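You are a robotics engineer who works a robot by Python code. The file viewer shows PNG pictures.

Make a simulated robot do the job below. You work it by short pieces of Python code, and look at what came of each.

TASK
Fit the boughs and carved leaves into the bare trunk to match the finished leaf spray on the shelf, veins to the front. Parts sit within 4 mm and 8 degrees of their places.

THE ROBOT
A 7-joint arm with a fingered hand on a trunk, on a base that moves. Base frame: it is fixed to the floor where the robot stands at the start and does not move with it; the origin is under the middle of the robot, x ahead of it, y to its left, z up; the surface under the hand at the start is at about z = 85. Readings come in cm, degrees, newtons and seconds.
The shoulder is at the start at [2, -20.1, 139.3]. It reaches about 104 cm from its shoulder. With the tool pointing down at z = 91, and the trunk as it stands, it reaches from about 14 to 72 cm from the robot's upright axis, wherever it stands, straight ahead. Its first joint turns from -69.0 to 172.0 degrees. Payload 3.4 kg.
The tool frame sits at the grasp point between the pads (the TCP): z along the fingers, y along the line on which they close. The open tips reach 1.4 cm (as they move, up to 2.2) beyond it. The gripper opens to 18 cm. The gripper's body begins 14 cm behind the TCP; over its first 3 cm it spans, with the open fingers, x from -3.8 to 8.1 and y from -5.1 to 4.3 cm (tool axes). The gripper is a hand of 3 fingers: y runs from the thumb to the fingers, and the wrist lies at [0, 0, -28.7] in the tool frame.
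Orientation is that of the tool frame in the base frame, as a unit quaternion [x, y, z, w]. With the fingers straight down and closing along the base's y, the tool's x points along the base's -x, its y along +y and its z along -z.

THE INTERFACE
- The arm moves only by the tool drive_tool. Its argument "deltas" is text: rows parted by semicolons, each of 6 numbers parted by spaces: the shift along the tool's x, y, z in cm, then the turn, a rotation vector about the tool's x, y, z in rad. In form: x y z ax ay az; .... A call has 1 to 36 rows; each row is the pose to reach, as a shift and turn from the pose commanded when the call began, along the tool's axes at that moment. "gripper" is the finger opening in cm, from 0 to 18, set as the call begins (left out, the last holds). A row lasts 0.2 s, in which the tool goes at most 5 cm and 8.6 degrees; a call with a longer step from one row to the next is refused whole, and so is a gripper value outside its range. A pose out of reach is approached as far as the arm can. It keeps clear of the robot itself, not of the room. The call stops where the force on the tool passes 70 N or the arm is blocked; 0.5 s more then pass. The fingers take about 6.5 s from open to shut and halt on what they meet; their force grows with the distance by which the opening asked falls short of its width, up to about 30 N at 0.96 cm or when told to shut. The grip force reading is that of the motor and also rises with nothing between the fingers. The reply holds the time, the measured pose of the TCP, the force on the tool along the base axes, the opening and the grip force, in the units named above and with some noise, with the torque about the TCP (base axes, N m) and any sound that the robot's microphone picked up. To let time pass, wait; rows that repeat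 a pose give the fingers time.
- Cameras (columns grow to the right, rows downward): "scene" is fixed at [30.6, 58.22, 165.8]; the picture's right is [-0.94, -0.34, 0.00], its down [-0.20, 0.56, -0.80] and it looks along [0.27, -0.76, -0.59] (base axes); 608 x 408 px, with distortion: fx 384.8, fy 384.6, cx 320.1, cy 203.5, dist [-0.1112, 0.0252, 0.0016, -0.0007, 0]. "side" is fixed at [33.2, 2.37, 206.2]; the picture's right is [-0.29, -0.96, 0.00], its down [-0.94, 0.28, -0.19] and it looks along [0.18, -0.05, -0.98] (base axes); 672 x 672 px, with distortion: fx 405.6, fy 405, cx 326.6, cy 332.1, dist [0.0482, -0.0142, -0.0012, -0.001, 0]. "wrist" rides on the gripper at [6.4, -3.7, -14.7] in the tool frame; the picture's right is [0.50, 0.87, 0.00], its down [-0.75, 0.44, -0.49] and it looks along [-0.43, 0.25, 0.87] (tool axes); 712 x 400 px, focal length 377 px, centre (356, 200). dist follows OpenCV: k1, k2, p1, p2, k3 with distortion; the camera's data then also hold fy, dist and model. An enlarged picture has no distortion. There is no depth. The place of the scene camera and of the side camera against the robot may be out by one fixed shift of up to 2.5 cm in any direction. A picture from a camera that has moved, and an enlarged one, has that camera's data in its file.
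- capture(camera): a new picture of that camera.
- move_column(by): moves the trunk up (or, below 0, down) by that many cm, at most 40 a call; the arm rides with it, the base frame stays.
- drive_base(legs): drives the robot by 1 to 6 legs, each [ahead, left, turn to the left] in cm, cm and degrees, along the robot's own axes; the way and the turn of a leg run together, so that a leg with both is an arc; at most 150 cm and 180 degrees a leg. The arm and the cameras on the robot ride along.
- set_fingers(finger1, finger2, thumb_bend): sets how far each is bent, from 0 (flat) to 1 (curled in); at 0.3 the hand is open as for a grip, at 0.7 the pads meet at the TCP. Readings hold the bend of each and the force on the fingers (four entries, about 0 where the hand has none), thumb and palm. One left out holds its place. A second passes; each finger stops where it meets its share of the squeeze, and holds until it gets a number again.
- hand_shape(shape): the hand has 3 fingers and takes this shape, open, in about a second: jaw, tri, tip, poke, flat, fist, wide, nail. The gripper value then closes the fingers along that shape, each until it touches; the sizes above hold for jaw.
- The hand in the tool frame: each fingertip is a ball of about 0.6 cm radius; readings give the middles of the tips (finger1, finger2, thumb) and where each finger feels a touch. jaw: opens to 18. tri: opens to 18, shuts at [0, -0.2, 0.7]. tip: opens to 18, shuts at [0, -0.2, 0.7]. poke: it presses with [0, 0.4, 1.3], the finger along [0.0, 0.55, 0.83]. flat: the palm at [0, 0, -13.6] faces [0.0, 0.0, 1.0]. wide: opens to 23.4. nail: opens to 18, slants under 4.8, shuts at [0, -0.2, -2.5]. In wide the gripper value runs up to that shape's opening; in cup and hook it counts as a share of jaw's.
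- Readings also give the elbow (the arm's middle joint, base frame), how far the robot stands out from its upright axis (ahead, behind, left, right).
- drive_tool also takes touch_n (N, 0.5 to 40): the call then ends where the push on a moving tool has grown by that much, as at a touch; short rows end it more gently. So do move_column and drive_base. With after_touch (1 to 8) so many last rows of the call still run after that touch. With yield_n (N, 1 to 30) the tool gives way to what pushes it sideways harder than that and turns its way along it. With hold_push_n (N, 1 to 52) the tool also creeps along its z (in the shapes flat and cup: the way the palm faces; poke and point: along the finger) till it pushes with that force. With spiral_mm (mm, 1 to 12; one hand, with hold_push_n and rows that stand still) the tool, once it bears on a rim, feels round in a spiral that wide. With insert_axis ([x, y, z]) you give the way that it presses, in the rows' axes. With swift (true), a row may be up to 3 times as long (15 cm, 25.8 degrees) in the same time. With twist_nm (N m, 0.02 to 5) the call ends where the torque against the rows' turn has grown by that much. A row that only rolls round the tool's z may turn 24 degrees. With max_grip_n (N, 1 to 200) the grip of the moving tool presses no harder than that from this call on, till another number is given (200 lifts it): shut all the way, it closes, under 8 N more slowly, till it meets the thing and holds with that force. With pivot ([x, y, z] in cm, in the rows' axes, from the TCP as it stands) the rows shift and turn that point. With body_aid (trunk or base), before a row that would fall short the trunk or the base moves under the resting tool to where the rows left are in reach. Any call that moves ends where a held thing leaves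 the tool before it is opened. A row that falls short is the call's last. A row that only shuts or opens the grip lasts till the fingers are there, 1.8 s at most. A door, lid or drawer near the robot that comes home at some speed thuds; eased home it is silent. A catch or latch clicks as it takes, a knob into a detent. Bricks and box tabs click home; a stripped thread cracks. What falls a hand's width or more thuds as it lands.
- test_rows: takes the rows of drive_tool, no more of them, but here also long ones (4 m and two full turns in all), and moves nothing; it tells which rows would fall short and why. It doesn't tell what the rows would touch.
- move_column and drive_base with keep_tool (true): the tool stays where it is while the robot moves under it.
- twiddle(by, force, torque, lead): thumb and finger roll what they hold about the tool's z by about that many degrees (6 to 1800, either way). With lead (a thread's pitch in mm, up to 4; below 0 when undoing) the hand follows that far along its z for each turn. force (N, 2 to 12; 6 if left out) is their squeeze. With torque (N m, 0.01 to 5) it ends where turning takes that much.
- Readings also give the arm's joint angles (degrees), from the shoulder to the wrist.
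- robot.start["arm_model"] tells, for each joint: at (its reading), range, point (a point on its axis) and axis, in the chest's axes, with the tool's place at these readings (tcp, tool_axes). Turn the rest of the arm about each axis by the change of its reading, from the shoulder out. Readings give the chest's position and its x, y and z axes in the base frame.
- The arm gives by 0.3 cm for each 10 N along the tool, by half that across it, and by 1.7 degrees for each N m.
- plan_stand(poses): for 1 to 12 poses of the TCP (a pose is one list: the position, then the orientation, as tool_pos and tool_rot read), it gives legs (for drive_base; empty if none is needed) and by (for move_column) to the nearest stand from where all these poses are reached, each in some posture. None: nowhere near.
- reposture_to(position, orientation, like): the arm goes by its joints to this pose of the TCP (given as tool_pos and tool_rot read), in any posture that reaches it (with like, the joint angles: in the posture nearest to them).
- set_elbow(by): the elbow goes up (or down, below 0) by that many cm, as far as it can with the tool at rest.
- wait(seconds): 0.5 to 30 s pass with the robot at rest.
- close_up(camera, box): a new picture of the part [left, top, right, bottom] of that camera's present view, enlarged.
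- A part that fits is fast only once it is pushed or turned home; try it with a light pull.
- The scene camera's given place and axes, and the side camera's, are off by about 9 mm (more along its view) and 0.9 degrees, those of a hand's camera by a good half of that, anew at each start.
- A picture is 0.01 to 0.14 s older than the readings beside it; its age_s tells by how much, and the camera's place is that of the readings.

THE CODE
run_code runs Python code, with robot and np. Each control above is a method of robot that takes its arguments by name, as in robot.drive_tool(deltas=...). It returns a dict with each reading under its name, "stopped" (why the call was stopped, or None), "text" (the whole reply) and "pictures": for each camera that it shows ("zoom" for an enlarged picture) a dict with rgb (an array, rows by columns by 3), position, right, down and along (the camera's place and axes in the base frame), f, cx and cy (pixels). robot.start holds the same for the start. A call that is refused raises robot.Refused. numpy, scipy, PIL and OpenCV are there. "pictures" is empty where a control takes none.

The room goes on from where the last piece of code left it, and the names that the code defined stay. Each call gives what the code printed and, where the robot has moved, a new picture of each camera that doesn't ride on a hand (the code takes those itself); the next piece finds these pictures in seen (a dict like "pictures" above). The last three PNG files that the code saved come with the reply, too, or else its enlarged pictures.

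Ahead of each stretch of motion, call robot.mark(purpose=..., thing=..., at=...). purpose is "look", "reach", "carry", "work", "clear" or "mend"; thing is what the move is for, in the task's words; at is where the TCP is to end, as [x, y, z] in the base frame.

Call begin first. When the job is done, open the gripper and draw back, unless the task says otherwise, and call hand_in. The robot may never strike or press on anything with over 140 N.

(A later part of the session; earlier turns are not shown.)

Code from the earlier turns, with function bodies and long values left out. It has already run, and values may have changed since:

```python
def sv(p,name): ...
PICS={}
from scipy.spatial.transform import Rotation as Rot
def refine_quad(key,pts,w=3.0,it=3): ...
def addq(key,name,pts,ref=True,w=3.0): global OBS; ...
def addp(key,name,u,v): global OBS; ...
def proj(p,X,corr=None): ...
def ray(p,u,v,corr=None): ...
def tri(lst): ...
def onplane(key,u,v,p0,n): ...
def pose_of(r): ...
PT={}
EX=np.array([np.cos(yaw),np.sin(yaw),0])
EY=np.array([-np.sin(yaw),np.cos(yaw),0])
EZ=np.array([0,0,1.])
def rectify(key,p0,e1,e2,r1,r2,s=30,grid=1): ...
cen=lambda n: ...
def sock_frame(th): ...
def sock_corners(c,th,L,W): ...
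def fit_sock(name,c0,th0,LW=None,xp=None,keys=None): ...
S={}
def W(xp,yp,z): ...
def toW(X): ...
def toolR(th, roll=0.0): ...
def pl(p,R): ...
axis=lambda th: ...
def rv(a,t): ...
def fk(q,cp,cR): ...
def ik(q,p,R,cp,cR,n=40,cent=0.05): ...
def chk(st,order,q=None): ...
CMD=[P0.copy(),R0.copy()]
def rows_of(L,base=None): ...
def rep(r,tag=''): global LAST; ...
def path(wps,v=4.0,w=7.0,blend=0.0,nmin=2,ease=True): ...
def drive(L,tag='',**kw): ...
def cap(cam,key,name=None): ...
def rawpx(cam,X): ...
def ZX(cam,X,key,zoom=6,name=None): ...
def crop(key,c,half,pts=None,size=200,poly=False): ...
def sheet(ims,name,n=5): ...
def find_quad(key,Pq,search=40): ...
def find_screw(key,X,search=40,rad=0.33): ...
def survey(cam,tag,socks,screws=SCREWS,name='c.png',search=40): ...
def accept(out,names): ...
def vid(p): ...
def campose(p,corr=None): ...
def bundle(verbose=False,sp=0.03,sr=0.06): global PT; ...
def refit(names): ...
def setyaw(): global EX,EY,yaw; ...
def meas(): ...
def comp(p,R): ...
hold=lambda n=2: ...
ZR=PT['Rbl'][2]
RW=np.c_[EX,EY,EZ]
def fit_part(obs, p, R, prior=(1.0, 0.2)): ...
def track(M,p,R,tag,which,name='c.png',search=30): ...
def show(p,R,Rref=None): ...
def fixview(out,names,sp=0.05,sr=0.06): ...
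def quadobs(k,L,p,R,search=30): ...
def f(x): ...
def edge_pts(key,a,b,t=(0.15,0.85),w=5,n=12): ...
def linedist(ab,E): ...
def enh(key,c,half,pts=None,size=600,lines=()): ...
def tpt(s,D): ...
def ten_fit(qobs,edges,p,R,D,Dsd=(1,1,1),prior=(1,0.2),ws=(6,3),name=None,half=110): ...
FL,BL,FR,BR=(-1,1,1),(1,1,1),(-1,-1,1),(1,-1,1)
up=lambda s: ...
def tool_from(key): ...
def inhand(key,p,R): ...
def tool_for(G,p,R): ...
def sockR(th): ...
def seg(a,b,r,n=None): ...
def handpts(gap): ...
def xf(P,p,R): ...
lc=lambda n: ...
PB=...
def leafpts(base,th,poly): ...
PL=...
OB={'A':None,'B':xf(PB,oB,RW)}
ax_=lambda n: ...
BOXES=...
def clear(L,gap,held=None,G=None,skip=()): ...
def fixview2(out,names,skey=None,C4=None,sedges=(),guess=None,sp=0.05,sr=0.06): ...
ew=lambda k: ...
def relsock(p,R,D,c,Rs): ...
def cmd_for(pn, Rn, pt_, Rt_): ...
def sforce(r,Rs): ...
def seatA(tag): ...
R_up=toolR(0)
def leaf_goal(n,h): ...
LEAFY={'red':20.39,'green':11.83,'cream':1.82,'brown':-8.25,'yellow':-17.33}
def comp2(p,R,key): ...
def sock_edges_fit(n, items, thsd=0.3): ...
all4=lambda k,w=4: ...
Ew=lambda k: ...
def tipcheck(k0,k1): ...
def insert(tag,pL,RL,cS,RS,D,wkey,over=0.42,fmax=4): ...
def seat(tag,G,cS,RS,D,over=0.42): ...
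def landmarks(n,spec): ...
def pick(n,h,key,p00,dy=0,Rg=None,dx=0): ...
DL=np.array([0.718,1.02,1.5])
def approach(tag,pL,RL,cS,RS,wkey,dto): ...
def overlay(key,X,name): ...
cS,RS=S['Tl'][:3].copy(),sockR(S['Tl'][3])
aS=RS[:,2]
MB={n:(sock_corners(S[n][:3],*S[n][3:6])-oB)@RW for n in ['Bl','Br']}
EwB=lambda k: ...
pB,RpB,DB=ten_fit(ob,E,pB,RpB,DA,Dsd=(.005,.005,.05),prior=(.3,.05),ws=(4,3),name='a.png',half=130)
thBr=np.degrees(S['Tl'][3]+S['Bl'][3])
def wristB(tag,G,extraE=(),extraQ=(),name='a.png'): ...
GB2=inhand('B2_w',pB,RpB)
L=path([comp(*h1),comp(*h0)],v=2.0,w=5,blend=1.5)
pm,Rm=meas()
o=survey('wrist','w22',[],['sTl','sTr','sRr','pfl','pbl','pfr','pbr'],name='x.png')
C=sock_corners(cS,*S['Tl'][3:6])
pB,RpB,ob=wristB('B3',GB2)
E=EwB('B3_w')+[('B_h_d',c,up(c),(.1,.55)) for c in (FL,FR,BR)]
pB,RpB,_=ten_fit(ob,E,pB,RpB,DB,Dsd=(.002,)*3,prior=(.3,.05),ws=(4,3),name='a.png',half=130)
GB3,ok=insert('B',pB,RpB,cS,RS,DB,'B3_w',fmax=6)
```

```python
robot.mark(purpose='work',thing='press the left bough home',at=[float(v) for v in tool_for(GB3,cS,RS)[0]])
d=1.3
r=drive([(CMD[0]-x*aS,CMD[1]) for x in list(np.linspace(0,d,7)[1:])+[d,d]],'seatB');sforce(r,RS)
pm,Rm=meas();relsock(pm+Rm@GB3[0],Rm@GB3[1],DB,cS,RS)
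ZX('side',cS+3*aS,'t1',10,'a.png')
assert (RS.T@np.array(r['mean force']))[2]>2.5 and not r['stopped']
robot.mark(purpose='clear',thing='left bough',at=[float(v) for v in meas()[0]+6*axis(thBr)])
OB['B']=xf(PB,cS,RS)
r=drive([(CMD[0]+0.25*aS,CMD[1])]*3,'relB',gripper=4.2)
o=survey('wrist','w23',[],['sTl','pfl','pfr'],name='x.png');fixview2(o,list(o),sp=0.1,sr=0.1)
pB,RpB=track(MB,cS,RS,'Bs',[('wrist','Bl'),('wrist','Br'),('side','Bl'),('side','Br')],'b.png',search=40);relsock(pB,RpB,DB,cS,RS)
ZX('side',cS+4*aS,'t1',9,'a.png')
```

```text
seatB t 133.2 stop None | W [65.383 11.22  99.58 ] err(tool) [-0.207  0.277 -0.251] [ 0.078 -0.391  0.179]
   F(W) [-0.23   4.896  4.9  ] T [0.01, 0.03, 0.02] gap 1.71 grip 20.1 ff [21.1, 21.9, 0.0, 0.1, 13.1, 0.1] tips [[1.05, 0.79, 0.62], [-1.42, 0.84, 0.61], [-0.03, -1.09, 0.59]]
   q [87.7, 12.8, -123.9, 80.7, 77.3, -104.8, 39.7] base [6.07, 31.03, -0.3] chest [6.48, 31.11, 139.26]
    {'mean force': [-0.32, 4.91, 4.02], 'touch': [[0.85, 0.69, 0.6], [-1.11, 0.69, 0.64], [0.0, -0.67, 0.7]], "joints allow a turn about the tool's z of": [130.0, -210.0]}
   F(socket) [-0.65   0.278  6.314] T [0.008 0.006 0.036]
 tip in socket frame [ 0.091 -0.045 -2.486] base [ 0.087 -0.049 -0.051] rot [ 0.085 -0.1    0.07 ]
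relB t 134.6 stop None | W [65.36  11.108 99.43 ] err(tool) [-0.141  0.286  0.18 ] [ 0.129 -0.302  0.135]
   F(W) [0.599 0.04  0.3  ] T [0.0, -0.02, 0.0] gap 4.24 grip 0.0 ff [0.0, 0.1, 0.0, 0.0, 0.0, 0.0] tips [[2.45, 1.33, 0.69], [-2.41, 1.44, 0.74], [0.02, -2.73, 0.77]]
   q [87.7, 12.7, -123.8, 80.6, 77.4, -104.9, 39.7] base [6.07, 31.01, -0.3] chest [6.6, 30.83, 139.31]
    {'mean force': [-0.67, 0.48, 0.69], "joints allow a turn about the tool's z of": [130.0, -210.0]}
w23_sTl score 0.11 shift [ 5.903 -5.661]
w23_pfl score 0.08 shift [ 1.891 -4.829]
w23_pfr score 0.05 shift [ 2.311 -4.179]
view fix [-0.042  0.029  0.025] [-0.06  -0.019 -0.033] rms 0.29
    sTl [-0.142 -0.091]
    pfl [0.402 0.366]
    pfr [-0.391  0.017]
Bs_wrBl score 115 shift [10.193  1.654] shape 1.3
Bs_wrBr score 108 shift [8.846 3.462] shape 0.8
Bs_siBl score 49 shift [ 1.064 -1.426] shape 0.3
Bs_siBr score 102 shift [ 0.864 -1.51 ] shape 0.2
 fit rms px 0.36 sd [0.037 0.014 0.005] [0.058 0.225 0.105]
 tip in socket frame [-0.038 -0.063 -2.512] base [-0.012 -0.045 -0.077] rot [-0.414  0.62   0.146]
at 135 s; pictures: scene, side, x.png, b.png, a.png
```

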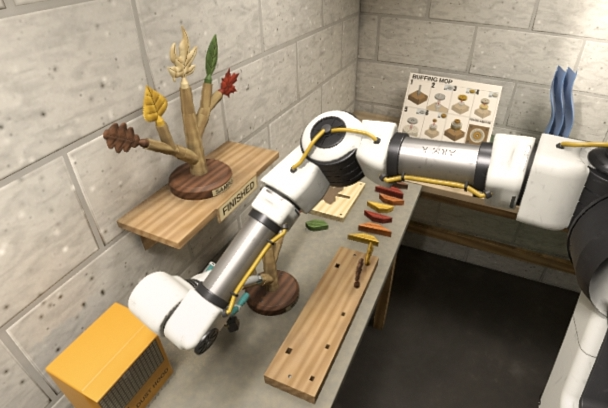

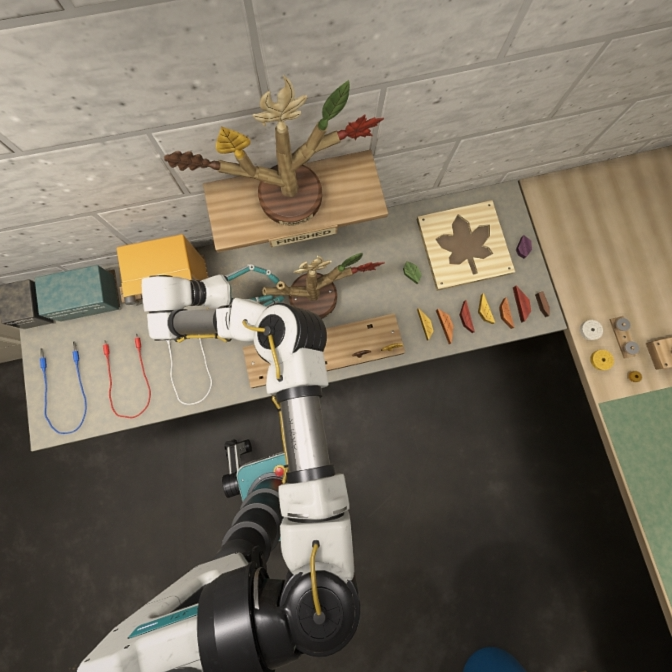

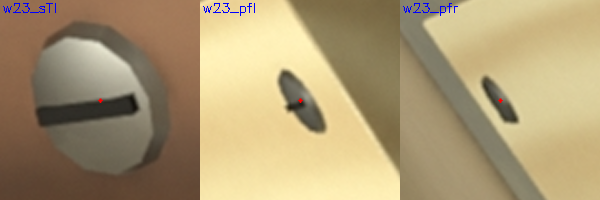

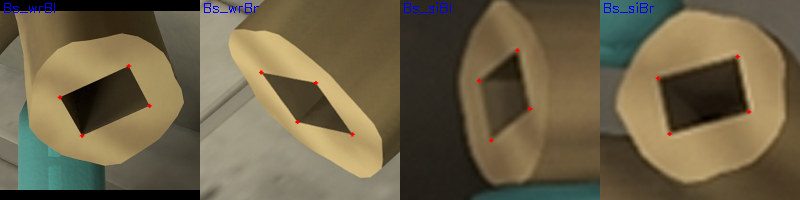

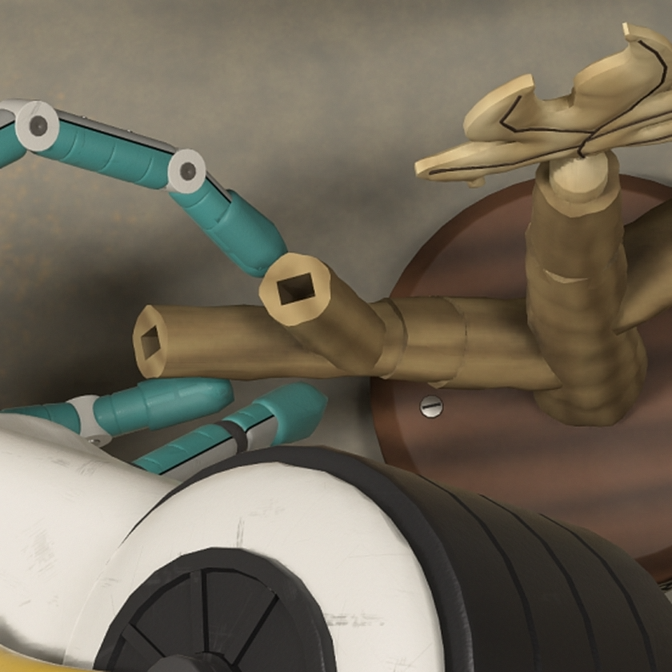

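```python
dth=-Rot.from_matrix(RW.T@RpB).as_rotvec()[0]
S['N']=np.r_[pB+RpB@MB['Bl'].mean(0),dth+S['Bl'][3],1.026,.725];S['Y']=np.r_[pB+RpB@MB['Br'].mean(0),dth+S['Br'][3],1.026,.725]
print(toW(S['N'][:3]),np.degrees(S['N'][3]),toW(S['Y'][:3]),np.degrees(S['Y'][3]))
aN=sockR(S['N'][3])[:,2];thN=np.degrees(S['N'][3])
L=path([(CMD[0]+6.5*aN,CMD[1]),(W(57,13,107),toolR(36,-22)),comp(leaf_goal('brown',17)+2*EY+1*EX,toolR(5,-3)),comp(leaf_goal('brown',11.5),R_up)],v=2.6,blend=0.9)
clear(L,4.2);clear(L[5:-1],4.2);print(robot.test_rows(deltas=rows_of(L))['text'])
print(robot.test_rows(deltas=rows_of(L[::2]+[(leaf_goal('brown',4.7),R_up),(W(55,12,108),toolR(30)),(S['N'][:3]+11*aN,toolR(thN)),(S['N'][:3]+4.8*aN,toolR(thN+2)),(S['N'][:3]+13.5*aN,toolR(thN+2))]))['text'])
clear([(S['N'][:3]+d*aN+0.4*EX,toolR(thN)) for d in (5,9,13.5)],4.2)
```

```text
[ 65.707  13.447 100.94 ] 54.926953090857744 [ 65.693   8.915 103.028] 10.835739976972384
19 rows; clear: {('hand', 'B'): (0.4, 0), ('hand', 'brown'): (1.7, 18), ('hand', 'shelf'): (3.7, 3)}
13 rows; clear: {('hand', 'brown'): (2.5, 12)}
every row is in reach
fingertips at the last pose, as now bent (base frame): [[46.3, -8.9, 99.9], [45.9, -13.7, 99.9], [42.0, -11.0, 99.9]]
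every row is in reach
fingertips at the last pose, as now bent (base frame): [[69.0, 20.5, 106.1], [68.8, 18.0, 110.2], [64.8, 19.5, 108.1]]
3 rows; clear: {('hand', 'B'): (3.4, 0), ('hand', 'shelf'): (2.8, 0), ('hand', 'yellowbox'): (0.8, 1)}
at 135 s; pictures: scene, side
```

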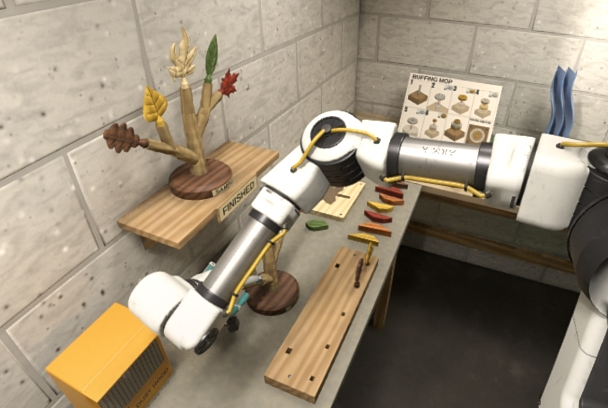

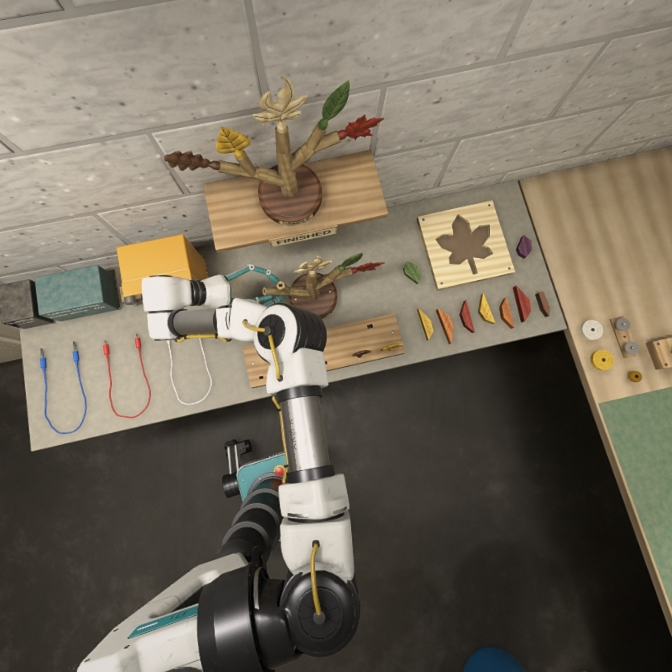

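```python
for off in (0,-5,-8,-11,-15):
    print(off,end=' ');clear([(S['N'][:3]+d*aN+0.4*EX,toolR(thN+off)) for d in np.arange(5,13.6,0.5)],4.0)
    print('   closed',end=' ');clear([(S['N'][:3]+d*aN+0.4*EX,toolR(thN+off)) for d in np.arange(5,11,0.5)],1.0)
for off in (-8,-11): clear([(leaf_goal('brown',4.7),toolR(off))],3.4)
```

```text
0 18 rows; clear: {('hand', 'B'): (3.4, 0), ('hand', 'shelf'): (2.4, 3), ('hand', 'yellowbox'): (0.8, 8)}
   closed 12 rows; clear: {('hand', 'B'): (3.0, 0), ('hand', 'shelf'): (2.8, 3), ('hand', 'yellowbox'): (1.3, 7)}
-5 18 rows; clear: {('hand', 'B'): (3.4, 0), ('hand', 'shelf'): (2.3, 3), ('hand', 'yellowbox'): (1.3, 7)}
   closed 12 rows; clear: {('hand', 'B'): (3.0, 0), ('hand', 'shelf'): (2.6, 4), ('hand', 'yellowbox'): (1.7, 7)}
-8 18 rows; clear: {('hand', 'B'): (3.4, 0), ('hand', 'shelf'): (2.2, 5), ('hand', 'yellowbox'): (1.6, 6)}
   closed 12 rows; clear: {('hand', 'B'): (3.0, 0), ('hand', 'shelf'): (2.5, 4), ('hand', 'yellowbox'): (2.1, 6)}
-11 18 rows; clear: {('hand', 'B'): (3.3, 0), ('hand', 'shelf'): (2.2, 4), ('hand', 'yellowbox'): (2.0, 5)}
   closed 12 rows; clear: {('hand', 'B'): (2.9, 0), ('hand', 'shelf'): (2.4, 6), ('hand', 'yellowbox'): (2.4, 6)}
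-15 18 rows; clear: {('hand', 'B'): (3.1, 0), ('hand', 'shelf'): (2.2, 4), ('hand', 'yellowbox'): (2.5, 5)}
   closed 12 rows; clear: {('hand', 'B'): (2.9, 0), ('hand', 'shelf'): (2.4, 6), ('hand', 'yellowbox'): (2.9, 5)}
1 rows; clear: {('hand', 'yellow'): (2.6, 0), ('hand', 'brown'): (0.3, 0), ('hand', 'rack'): (3.7, 0)}
1 rows; clear: {('hand', 'yellow'): (2.5, 0), ('hand', 'brown'): (0.3, 0), ('hand', 'rack'): (3.6, 0)}
at 135 s; pictures: none, as the robot has not moved
```

```python
RN=toolR(-11)
L=path([(CMD[0]+6.5*aN,CMD[1]),(W(57,13,107),toolR(36,-22)),comp(leaf_goal('brown',17)+2*EY+1*EX,toolR(-5,-3)),comp(leaf_goal('brown',11.5),RN)],v=2.6,blend=0.9)
clear(L[4:],4.2);t=robot.test_rows(deltas=rows_of(L+[(leaf_goal('brown',4.5),RN)]))['text'];print(t);assert t.startswith('every')
robot.mark(purpose='reach',thing='brown leaf in the rack',at=[float(v) for v in leaf_goal('brown',4.8)])
r=drive(L,'toBrown')
o=survey('wrist','w24',[],['sRr','sTl','sTr','pfl'],name='x.png')
ZX('wrist',W(45.1,LEAFY['brown'],ZR+5.5),'N_pre',3.5,'a.png');sv(PICS['r_d_brown2'],'b.png');sv(PICS['r_s_brown2'],'c.png')
```

```text
15 rows; clear: {('hand', 'B'): (3.0, 0), ('hand', 'brown'): (1.9, 14)}
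every row is in reach
fingertips at the last pose, as now bent (base frame): [[46.6, -9.0, 93.2], [46.2, -13.7, 92.4], [42.3, -11.1, 92.8]]
toBrown t 138.9 stop None | W [ 45.478  -8.385 100.57 ] err(tool) [-0.247  0.397 -0.01 ] [-0.279 -0.274  0.124]
   F(W) [0.891 0.16  0.   ] T [0.04, 0.0, -0.02] gap 4.24 grip 0.0 ff [0.0, 0.0, 0.0, 0.1, 0.0, 0.0] tips [[2.45, 1.33, 0.69], [-2.41, 1.44, 0.74], [0.02, -2.73, 0.77]]
   q [97.5, 90.8, -113.0, 124.5, 89.6, -70.6, 36.0] base [6.07, 31.02, -0.3] chest [6.23, 30.34, 139.33]
    {"joints allow a turn about the tool's z of": [130.0, -200.0]}
w24_sRr score 0.15 shift [0.383 7.909]
w24_sTl score 0.12 shift [10.096  7.359]
w24_sTr score 0.04 shift [-11.865  24.238]
at 139 s; pictures: scene, side, a.png, b.png, c.png
```

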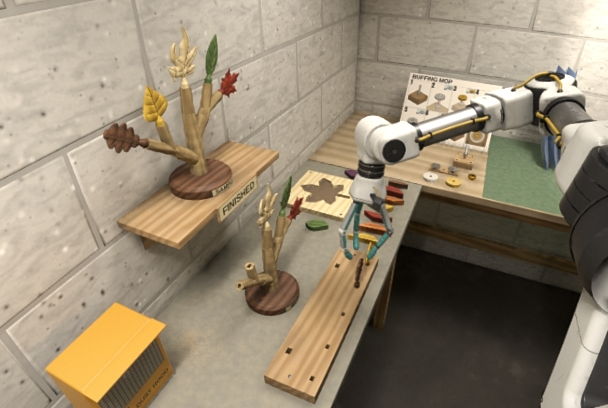

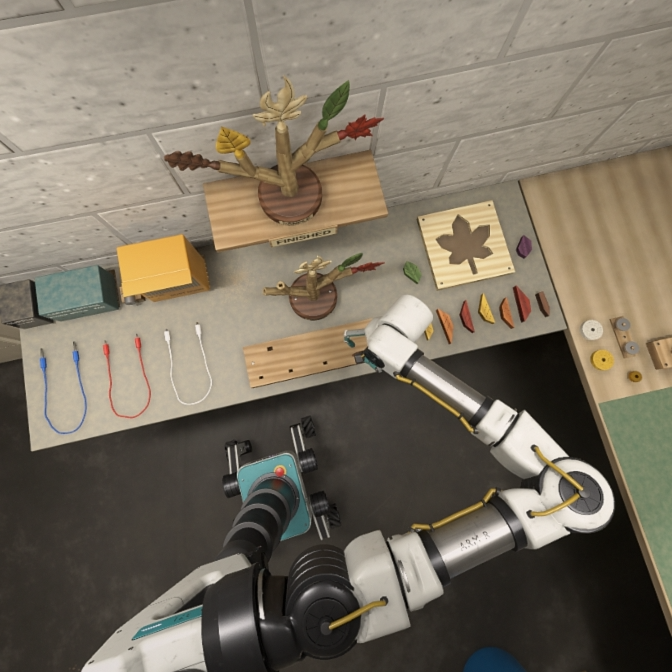

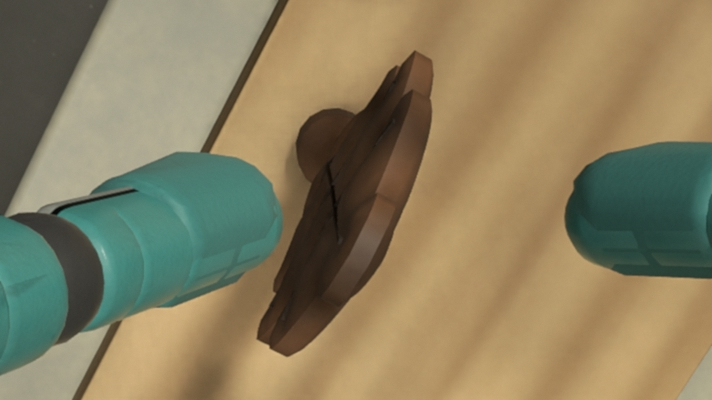

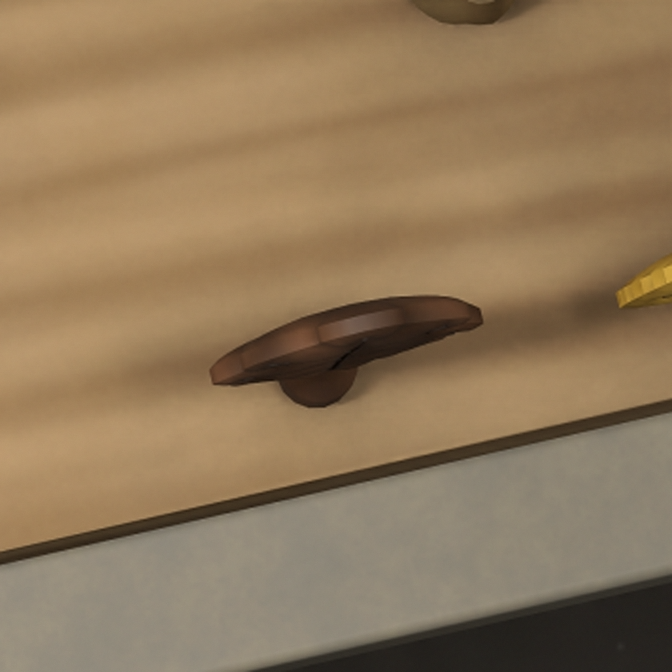

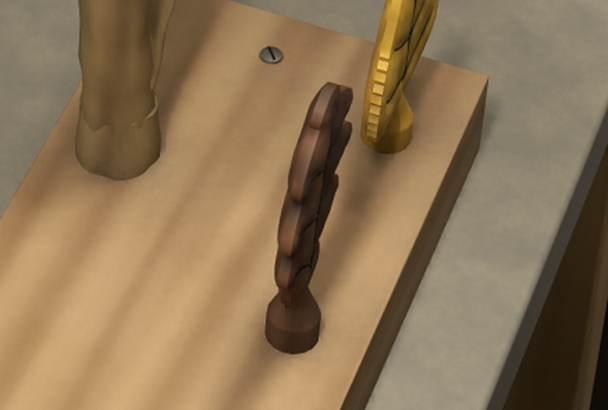

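```python
fixview2(o,['sRr','sTl'],sp=0.1,sr=0.1)
w_,d_,s_='N_pre','r_d_brown2','r_s_brown2'
TN,p00=landmarks('brown',[[(w_,376,194),(d_,320,345),(s_,320,130)],[(w_,395,204),(d_,317,328),(s_,308,127)],[(w_,415,50),(d_,213,384)],[(w_,432,60),(d_,210,367)],[(w_,257,338),(d_,483,323),(s_,352,124)],[(w_,270,348),(s_,353,88)]])
G=pick('brown',4.9,'N_pre',p00,dy=-0.15,Rg=RN,dx=0.0)
cS,RS=S['N'][:3].copy(),sockR(S['N'][3]);aS=RS[:,2]
robot.mark(purpose='carry',thing='brown leaf to the long limb of the left bough',at=[float(v) for v in tool_for(G,cS,RS)[0]])
r=drive(path([(CMD[0]+4.5*EZ,CMD[1])],v=0.9),'liftN')
pm,Rm=meas();pL,RL=pm+Rm@G[0],Rm@G[1]
o=survey('wrist','w25',[],['sRr','sTl','sTr'],name='x.png')
ZX('wrist',pL,'N_l_w',6,'a.png');ZX('scene',pL+3.5*EZ,'N_l_s',8,'b.png');ZX('wrist',pL+6*EZ,'N_l_wt',2.4,'c.png')
```

```text
view fix [-0.007 -0.079  0.101] [ 0.026 -0.035 -0.075] rms 0.51
    sRr [0.393 0.048]
    sTl [-0.392 -0.26 ]
[-0.54   0.867  9.267] [0.017, 0.018, 0.003]
[-0.208  0.853  9.228] [0.005, 0.021, 0.022]
[-0.52   2.737  6.238] [0.009, 0.009]
[-0.189  2.722  6.195] [0.022, 0.022]
[-0.535 -2.621  6.382] [0.022, 0.018, 0.005]
[-0.595 -2.113  8.278] [0.004, 0.004]
down brown t 140.7 stop None | W [45.307 -8.367 93.84 ] err(tool) [-0.192  0.294  0.057] [-0.232 -0.214  0.247]
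   F(W) [ 0.213 -0.186  0.6  ] T [-0.02, 0.04, 0.03] gap 3.23 grip 0.1 ff [0.1, 0.1, 0.0, 0.0, 0.1, 0.0] tips [[1.9, 1.13, 0.69], [-1.87, 1.05, 0.65], [-0.02, -2.15, 0.69]]
   q [90.2, 87.3, -116.8, 120.7, 85.1, -60.7, 35.9] base [6.07, 31.02, -0.3] chest [6.25, 30.34, 139.33]
    {"joints allow a turn about the tool's z of": [130.0, -200.0]}
off [ 0.028 -0.093  0.031]
close brown t 142.5 stop None | W [45.277 -8.379 93.82 ] err(tool) [-0.208  0.264  0.074] [-0.071 -0.22   0.263]
   F(W) [ 0.957  0.666 -0.5  ] T [0.01, 0.01, 0.0] gap 1.15 grip 14.7 ff [0.0, 14.3, 0.0, 0.1, 15.1, 0.0] tips [[0.36, 0.56, 0.46], [-0.38, 0.43, 0.58], [0.0, -1.08, 0.61]]
   q [90.2, 87.3, -116.8, 120.7, 85.0, -60.7, 35.9] base [6.07, 31.02, -0.3] chest [6.25, 30.34, 139.33]
    {'mean force': [0.0, -0.01, 0.26], 'touch': [None, [-0.18, 0.25, 0.64], [-0.03, -0.76, 0.59]], "joints allow a turn about the tool's z of": [130.0, -200.0]}
liftN t 144.5 stop None | W [45.295 -8.348 98.36 ] err(tool) [-0.169  0.282  0.041] [-0.232 -0.214  0.247]
   F(W) [ 0.154 -0.791  0.   ] T [-0.03, -0.01, -0.01] gap 1.23 grip 14.8 ff [0.1, 16.3, 0.1, 0.0, 17.0, 0.0] tips [[0.14, 0.57, 0.46], [-0.78, 0.23, 0.58], [-0.05, -1.19, 0.57]]
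   q [92.8, 89.9, -112.1, 123.6, 88.1, -67.5, 35.9] base [6.07, 31.02, -0.3] chest [6.25, 30.33, 139.33]
    {'touch': [None, [-0.48, -0.04, 0.59], [-0.05, -0.96, 0.54]], "joints allow a turn about the tool's z of": [130.0, -200.0]}
w25_sRr score 0.15 shift [10.338  6.264]
w25_sTl score 0.12 shift [24.477 -1.668]
w25_sTr score 0.01 shift [-27.266  48.245]
at 145 s; pictures: scene, side, a.png, b.png, c.png
```

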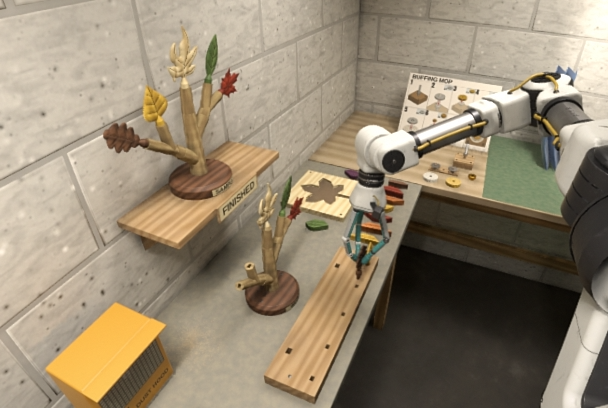

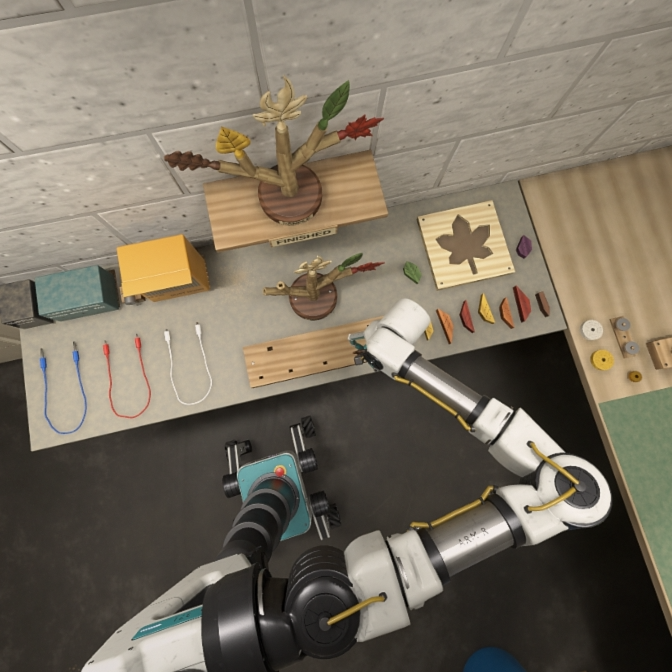

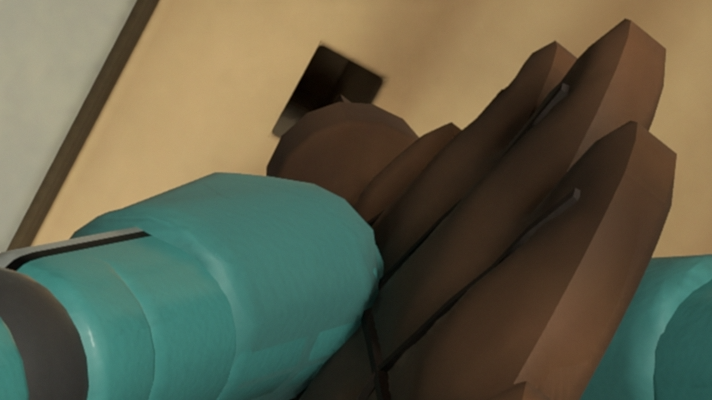

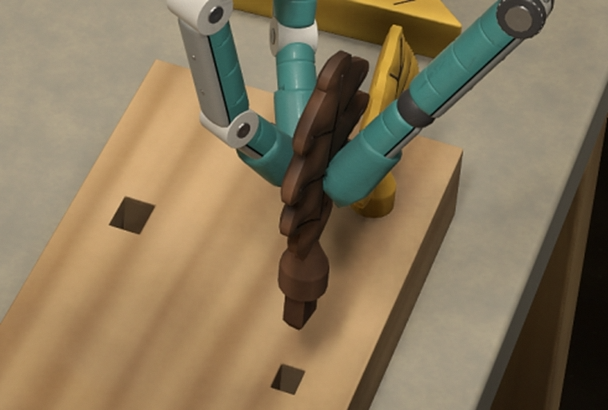

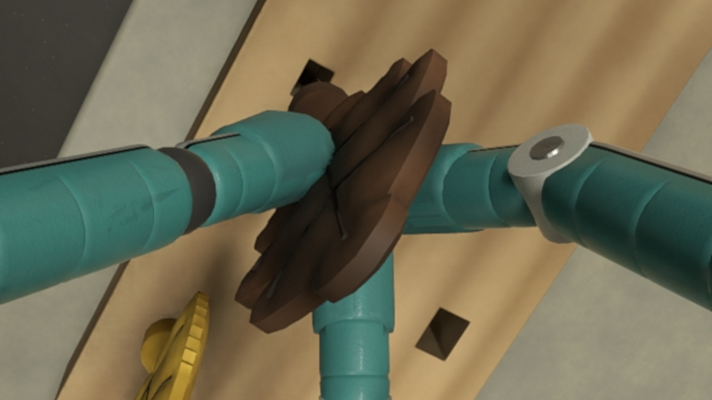

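```python
fixview2(o,['sRr','sTl'],sp=0.1,sr=0.1)
ob=[('N_l_w',[tpt(FL,DL),TN[2],TN[3]],[(341,95),(629,18),(666,50)]),('N_l_wt',TN[[0,1,4,5]],[(391,194),(409,210),(235,298),(249,322)]),('N_l_s',[tpt(FL,DL),tpt(BL,DL),TN[0],TN[1]],[(302,327),(283,318),(327,93),(317,89)])]
pL,RL=fit_part(ob,pL,RL);show(pL,RL)
for k,Lc,uv in ob: print(k,(proj(k,pL+np.array(Lc)@RL.T)-uv).ravel().round(1))
GN=inhand('N_l_w',pL,RL);print(GN)
h1=tool_for(GN,cS+4.8*aS,RS);h0=tool_for(GN,cS+2.9*aS,RS);OB['brown']=None
L=path([(W(47,-4,102.5),toolR(-3)),(W(57,18,107),toolR(32,-8)),comp(*h1),comp(*h0)],v=2.2,w=5,blend=1.3)
clear(L,1.2,PL['brown'],GN);clear(L[:-3],1.0,PL['brown'],GN);clear([tool_for(GN,cS+d*aS,RS) for d in np.arange(0,9,.5)],3.8);clear([tool_for(GN,cS+d*aS,RS) for d in np.arange(0,5,.5)],1.2);print(robot.test_rows(deltas=rows_of(L+[tool_for(GN,cS-0.6*aS,RS)]))['text'])
```

```text
view fix [-0.096 -0.035  0.146] [ 0.012 -0.086  0.027] rms 0.64
    sRr [-0.019 -0.322]
    sTl [-0.219  0.205]
 fit rms px 1.56 sd [0.008 0.006 0.02 ] [0.053 0.061 0.128]
 pose W [44.876 -8.221 92.963] rot [-0.239 -0.525 -8.845]
N_l_w [-1.1  0.1  1.5 -0.   0.   0.2]
N_l_wt [-2.7 -1.4 -2.9 -3.4 -0.8  1.4  1.4  1.4]
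N_l_s [-0.8  1.8 -1.5  1.8 -0.6 -1.7 -0.3 -1.1]
(array([-0.916, -0.349,  5.275]), array([[-0.146,  0.969,  0.198],
       [ 0.988,  0.152, -0.012],
       [-0.041,  0.194, -0.98 ]]))
22 rows; clear: {('hand', 'shelf'): (1.8, 21), ('hand', 'yellowbox'): (2.6, 21), ('part', 'B'): (0.1, 21), ('part', 'rack'): (3.0, 0)}
19 rows; clear: {('part', 'B'): (2.0, 18), ('part', 'rack'): (3.0, 0)}
18 rows; clear: {('hand', 'B'): (3.6, 0), ('hand', 'shelf'): (1.2, 5), ('hand', 'yellowbox'): (2.0, 5)}
10 rows; clear: {('hand', 'B'): (3.3, 0), ('hand', 'shelf'): (1.5, 5), ('hand', 'yellowbox'): (2.4, 5)}
every row is in reach
fingertips at the last pose, as now bent (base frame): [[67.9, 12.5, 103.2], [67.7, 11.8, 103.6], [66.2, 12.3, 103.3]]
at 145 s; pictures: scene, side
```

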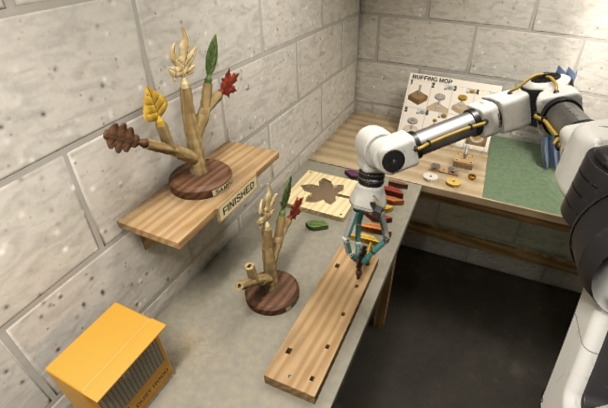

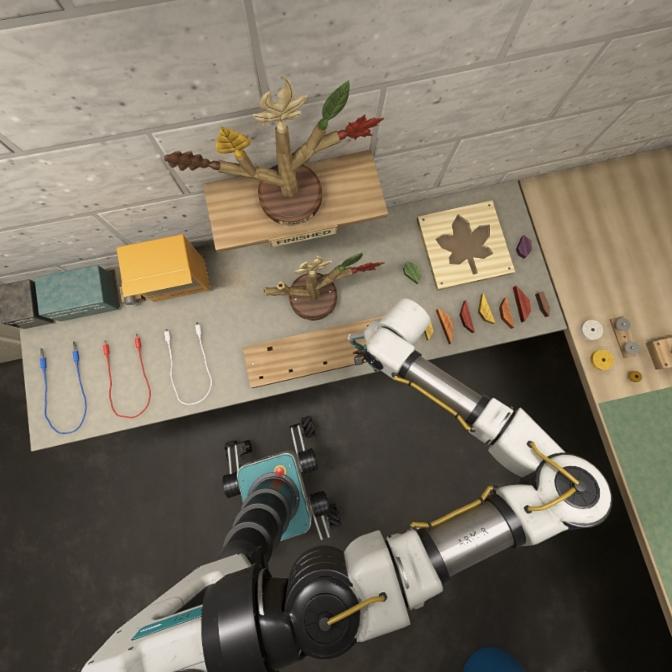

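```python
print('shelf',toW(PT['shfr']),toW(onplane('sd_model',170,597,PT['shfr'],EZ)))
robot.mark(purpose='carry',thing='brown leaf to the long limb of the left bough',at=[float(v) for v in tool_for(GN,cS,RS)[0]])
r=drive(L+[L[-1]],'carryN')
pm,Rm=meas();pL,RL=pm+Rm@GN[0],Rm@GN[1];relsock(pL,RL,DL,cS,RS)
o=survey('wrist','w26',['Y'],['sTr','sTl','sRr','pfl','pbl'],name='x.png')
ZX('wrist',pL+6*RL[:,2],'N_h_wt',2.4,'c.png')
ZX('wrist',pL,'N_h_w',6,'a.png');ZX('side',cS+5.5*aS,'N_h_d',10,'b.png');ZX('scene',cS+3*aS,'N_h_s',8)
```

```text
shelf [ 72.564 -19.204 116.591] [ 72.498  20.663 116.591]
carryN t 149.4 stop None | W [ 66.309  20.063 105.73 ] err(tool) [-0.184  0.442  0.216] [ 0.24  -0.366  0.327]
   F(W) [ 0.519 -0.266 -0.1  ] T [-0.04, -0.01, 0.03] gap 1.04 grip 14.7 ff [0.1, 19.1, 0.1, 0.0, 15.4, 0.1] tips [[-0.25, 0.59, 0.35], [-0.9, 0.28, 0.73], [-0.11, -0.96, 0.66]]
   q [95.2, 4.5, -121.3, 73.6, 91.4, -104.3, 61.9] base [6.07, 31.01, -0.3] chest [6.55, 30.76, 139.21]
    {'touch': [None, [-0.65, 0.21, 0.57], [-0.07, -0.73, 0.65]], "joints allow a turn about the tool's z of": [110.0, -230.0]}
 tip in socket frame [ 0.16  -0.06   1.319] base [ 0.163 -0.055  2.819] rot [-0.196  0.109  0.043]
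w26_Y score 19 shift [ 3.422 36.871] shape 15.4
w26_sTr score 0.02 shift [-0.777 -0.893]
w26_sTl score 0.11 shift [6.364 1.067]
w26_sRr score 0.12 shift [7.332 2.491]
w26_pfl score 0.07 shift [5.709 0.983]
w26_pbl score 0.02 shift [28.869 23.854]
at 149 s; pictures: scene, side, c.png, a.png, b.png
```

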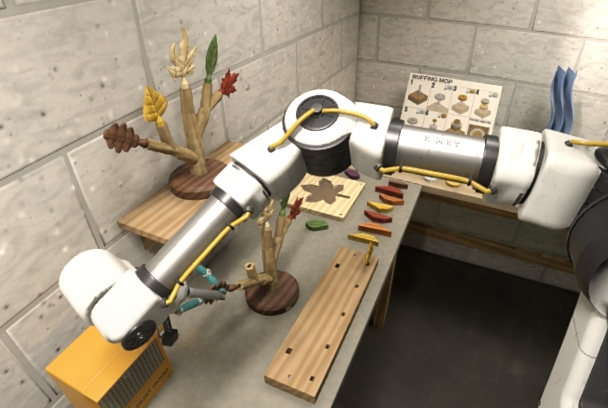

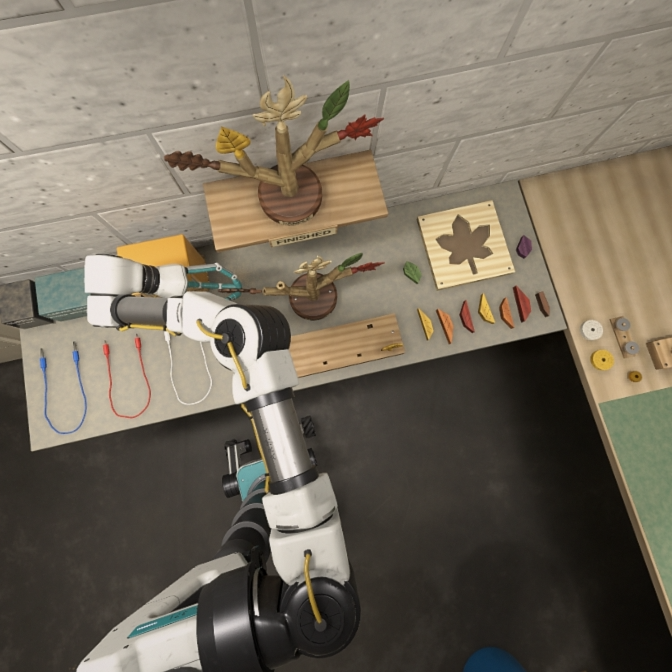

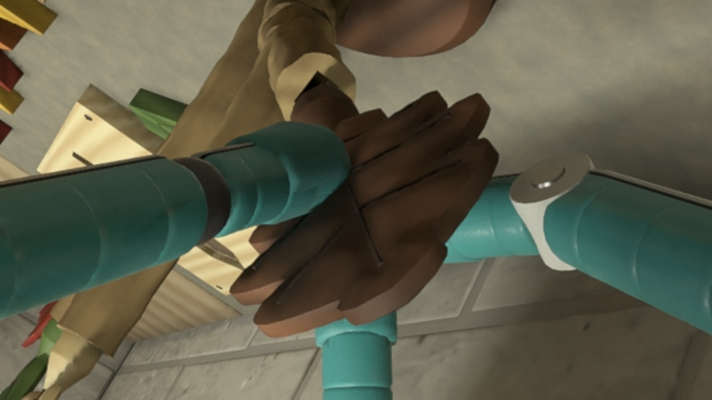

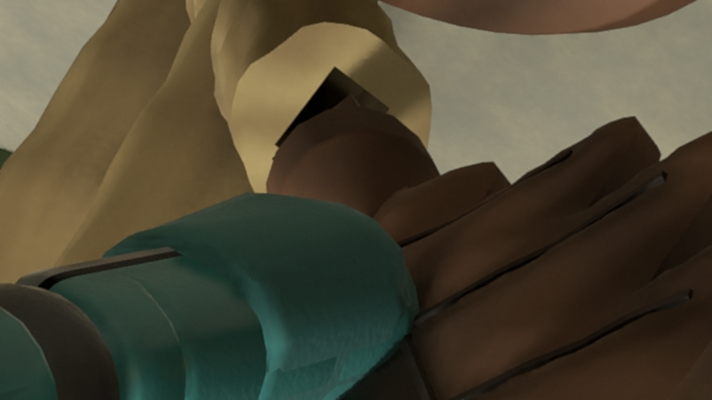

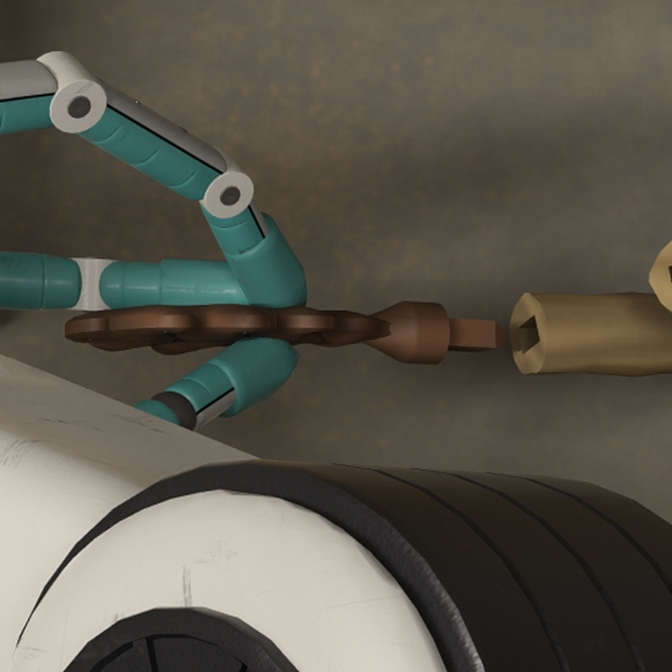

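```python
C=sock_corners(cS,*S['N'][3:6]);print(proj('N_h_w',C))
fixview2(o,['sTl','pfl','sRr'],'N_h_w',C,[(3,2,(.1,.9)),(3,0,(.1,.6))],(3,(335,67)),sp=0.15,sr=0.15)
pt,Rt=tool_from('N_h_w');pL,RL=pt+Rt@GN[0],Rt@GN[1]
ob=[('N_h_w',[tpt(FL,DL)],[(348,95)]),('N_h_wt',TN,[(437,239),(448,252),(477,92),(491,110),(229,291),(253,321)]),('N_h_d',[tpt(FR,DL),tpt(BR,DL)],[(495,348),(495,321)])]
pL,RL=fit_part(ob,pL,RL@rv(EZ,np.radians(-14)));relsock(pL,RL,DL,cS,RS)
for k,Lc,uv in ob: print(k,(proj(k,pL+np.array(Lc)@RL.T)-uv).ravel().round(1))
GN2=inhand('N_h_w',pL,RL)
BOXES['shelf']=([72.5,-19.3,114.7],[90,20.75,116.7])
for gp_ in (1.0,3.4): clear([tool_for(GN2,cS+d*aS,RS) for d in np.arange(-0.5,3.1,.5)],gp_)
overlay('N_h_d',pL+np.vstack([TN,[tpt(c,DL) for c in (FL,BL,FR,BR)]])@RL.T,'b.png');overlay('N_h_s',pL+np.vstack([TN,[tpt(c,DL) for c in (FL,BL,FR,BR)]])@RL.T,'a.png');cap('wrist','t','c.png')
```

```text
[[382.565 109.863]
 [322.628 186.949]
 [267.966 145.769]
 [327.912  67.648]]
view fix [-0.024  0.059 -0.047] [ 0.077 -0.106 -0.013] rms 0.23
   sock edge 3 2 0.02 0.08
   sock edge 3 0 0.04 0.12
    sTl [-0.669 -0.369]
    pfl [0.115 0.45 ]
    sRr [-0.041 -0.641]
 fit rms px 2.71 sd [0.007 0.011 0.01 ] [0.087 0.089 0.218]
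 tip in socket frame [-0.084 -0.102  1.295] base [ 0.025 -0.119  2.791] rot [  0.119   4.225 -14.681]
N_h_w [-1.  -1.2]
N_h_wt [-2.5 -5.8 -1.7 -2.2  6.   4.3  1.2  1.5 -0.2 -0.   3.5  2.7]
N_h_d [-0.1 -0.8 -0.5 -1.4]
8 rows; clear: {('hand', 'B'): (2.9, 0), ('hand', 'shelf'): (2.1, 5), ('hand', 'yellowbox'): (3.5, 6)}
8 rows; clear: {('hand', 'B'): (3.1, 0), ('hand', 'shelf'): (1.8, 5), ('hand', 'yellowbox'): (3.3, 6)}
at 149 s; pictures: b.png, a.png, c.png
```

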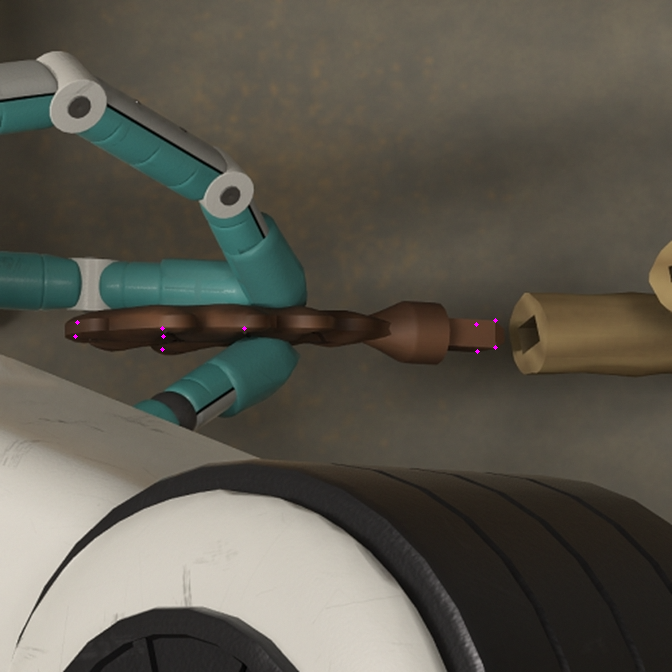

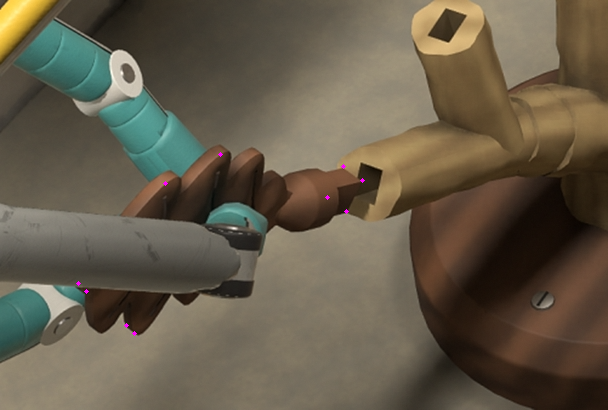

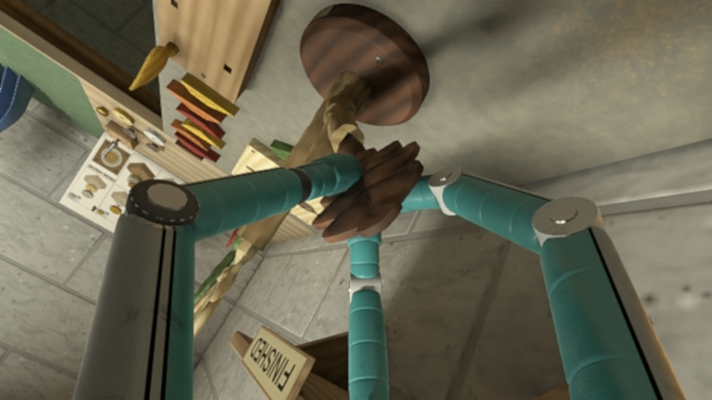

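```python
c1=cmd_for(pL,RL,cS+2.5*aS,RS)
L=path([c1],v=1,w=4);L+=[L[-1]];clear(L,1.0);t=robot.test_rows(deltas=rows_of(L+[(c1[0]-3*aS,c1[1])]))['text'];print(t);assert t.startswith('every')
r=drive(L,'nearN')
o=survey('wrist','w27',[],['sTl','sRr','pfl'],name='x.png')
ZX('wrist',cS+2.5*aS,'N_h_w',6,'a.png');fixview2(o,list(o),sp=0.1,sr=0.1)
pt,Rt=tool_from('N_h_w');pL,RL=pt+Rt@GN2[0],Rt@GN2[1];relsock(pL,RL,DL,cS,RS)
ZX('wrist',pL+6*RL[:,2],'N_h_wt',2.4,'c.png');ZX('side',cS+5.5*aS,'N_h_d',10,'b.png');ZX('scene',cS+3*aS,'N_h_s',8)
print(proj('N_h_w',C),proj('N_h_wt',pL+TN@RL.T),proj('N_h_w',pL+RL@tpt(FL,DL)))
```

```text
7 rows; clear: {('hand', 'shelf'): (2.0, 0), ('hand', 'yellowbox'): (2.7, 0)}
every row is in reach
fingertips at the last pose, as now bent (base frame): [[67.4, 12.9, 103.4], [67.3, 12.2, 103.6], [65.8, 12.6, 103.5]]
nearN t 150.9 stop None | W [ 65.867  20.083 105.4  ] err(tool) [-0.222  0.399  0.15 ] [ 0.312 -0.272  0.574]
   F(W) [-0.905  0.039 -0.7  ] T [0.02, 0.0, -0.01] gap 1.09 grip 14.7 ff [0.0, 19.3, 0.0, 0.0, 15.0, 0.0] tips [[-0.25, 0.59, 0.35], [-0.79, 0.26, 0.7], [-0.11, -0.96, 0.66]]
   q [95.1, 5.1, -121.2, 76.2, 90.1, -104.2, 48.7] base [6.07, 31.02, -0.3] chest [6.53, 30.77, 139.21]
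    {'touch': [None, [-0.5, 0.15, 0.6], [-0.13, -0.72, 0.54]], "joints allow a turn about the tool's z of": [120.0, -220.0]}
w27_sTl score 0.11 shift [9.002 2.948]
w27_sRr score 0.12 shift [10.349  5.093]
w27_pfl score 0.07 shift [10.325  1.006]
view fix [-0.051 -0.025 -0.064] [ 0.003 -0.155  0.012] rms 0.62
    sTl [0.019 0.096]
    sRr [ 0.448 -1.008]
    pfl [-1.06   1.034]
 tip in socket frame [-0.02   0.091  1.023] base [-0.018  0.085  2.523] rot [ 0.226  0.063 -0.161]
[[397.318 135.901]
 [319.728 196.479]
 [276.965 143.524]
 [355.25   81.929]] [[424.507 219.755]
 [436.323 236.352]
 [473.046  82.919]
 [482.16   98.112]
 [218.788 277.598]
 [246.453 310.334]] [[374.001  97.62 ]]
at 151 s; pictures: scene, side, a.png, c.png, b.png
```

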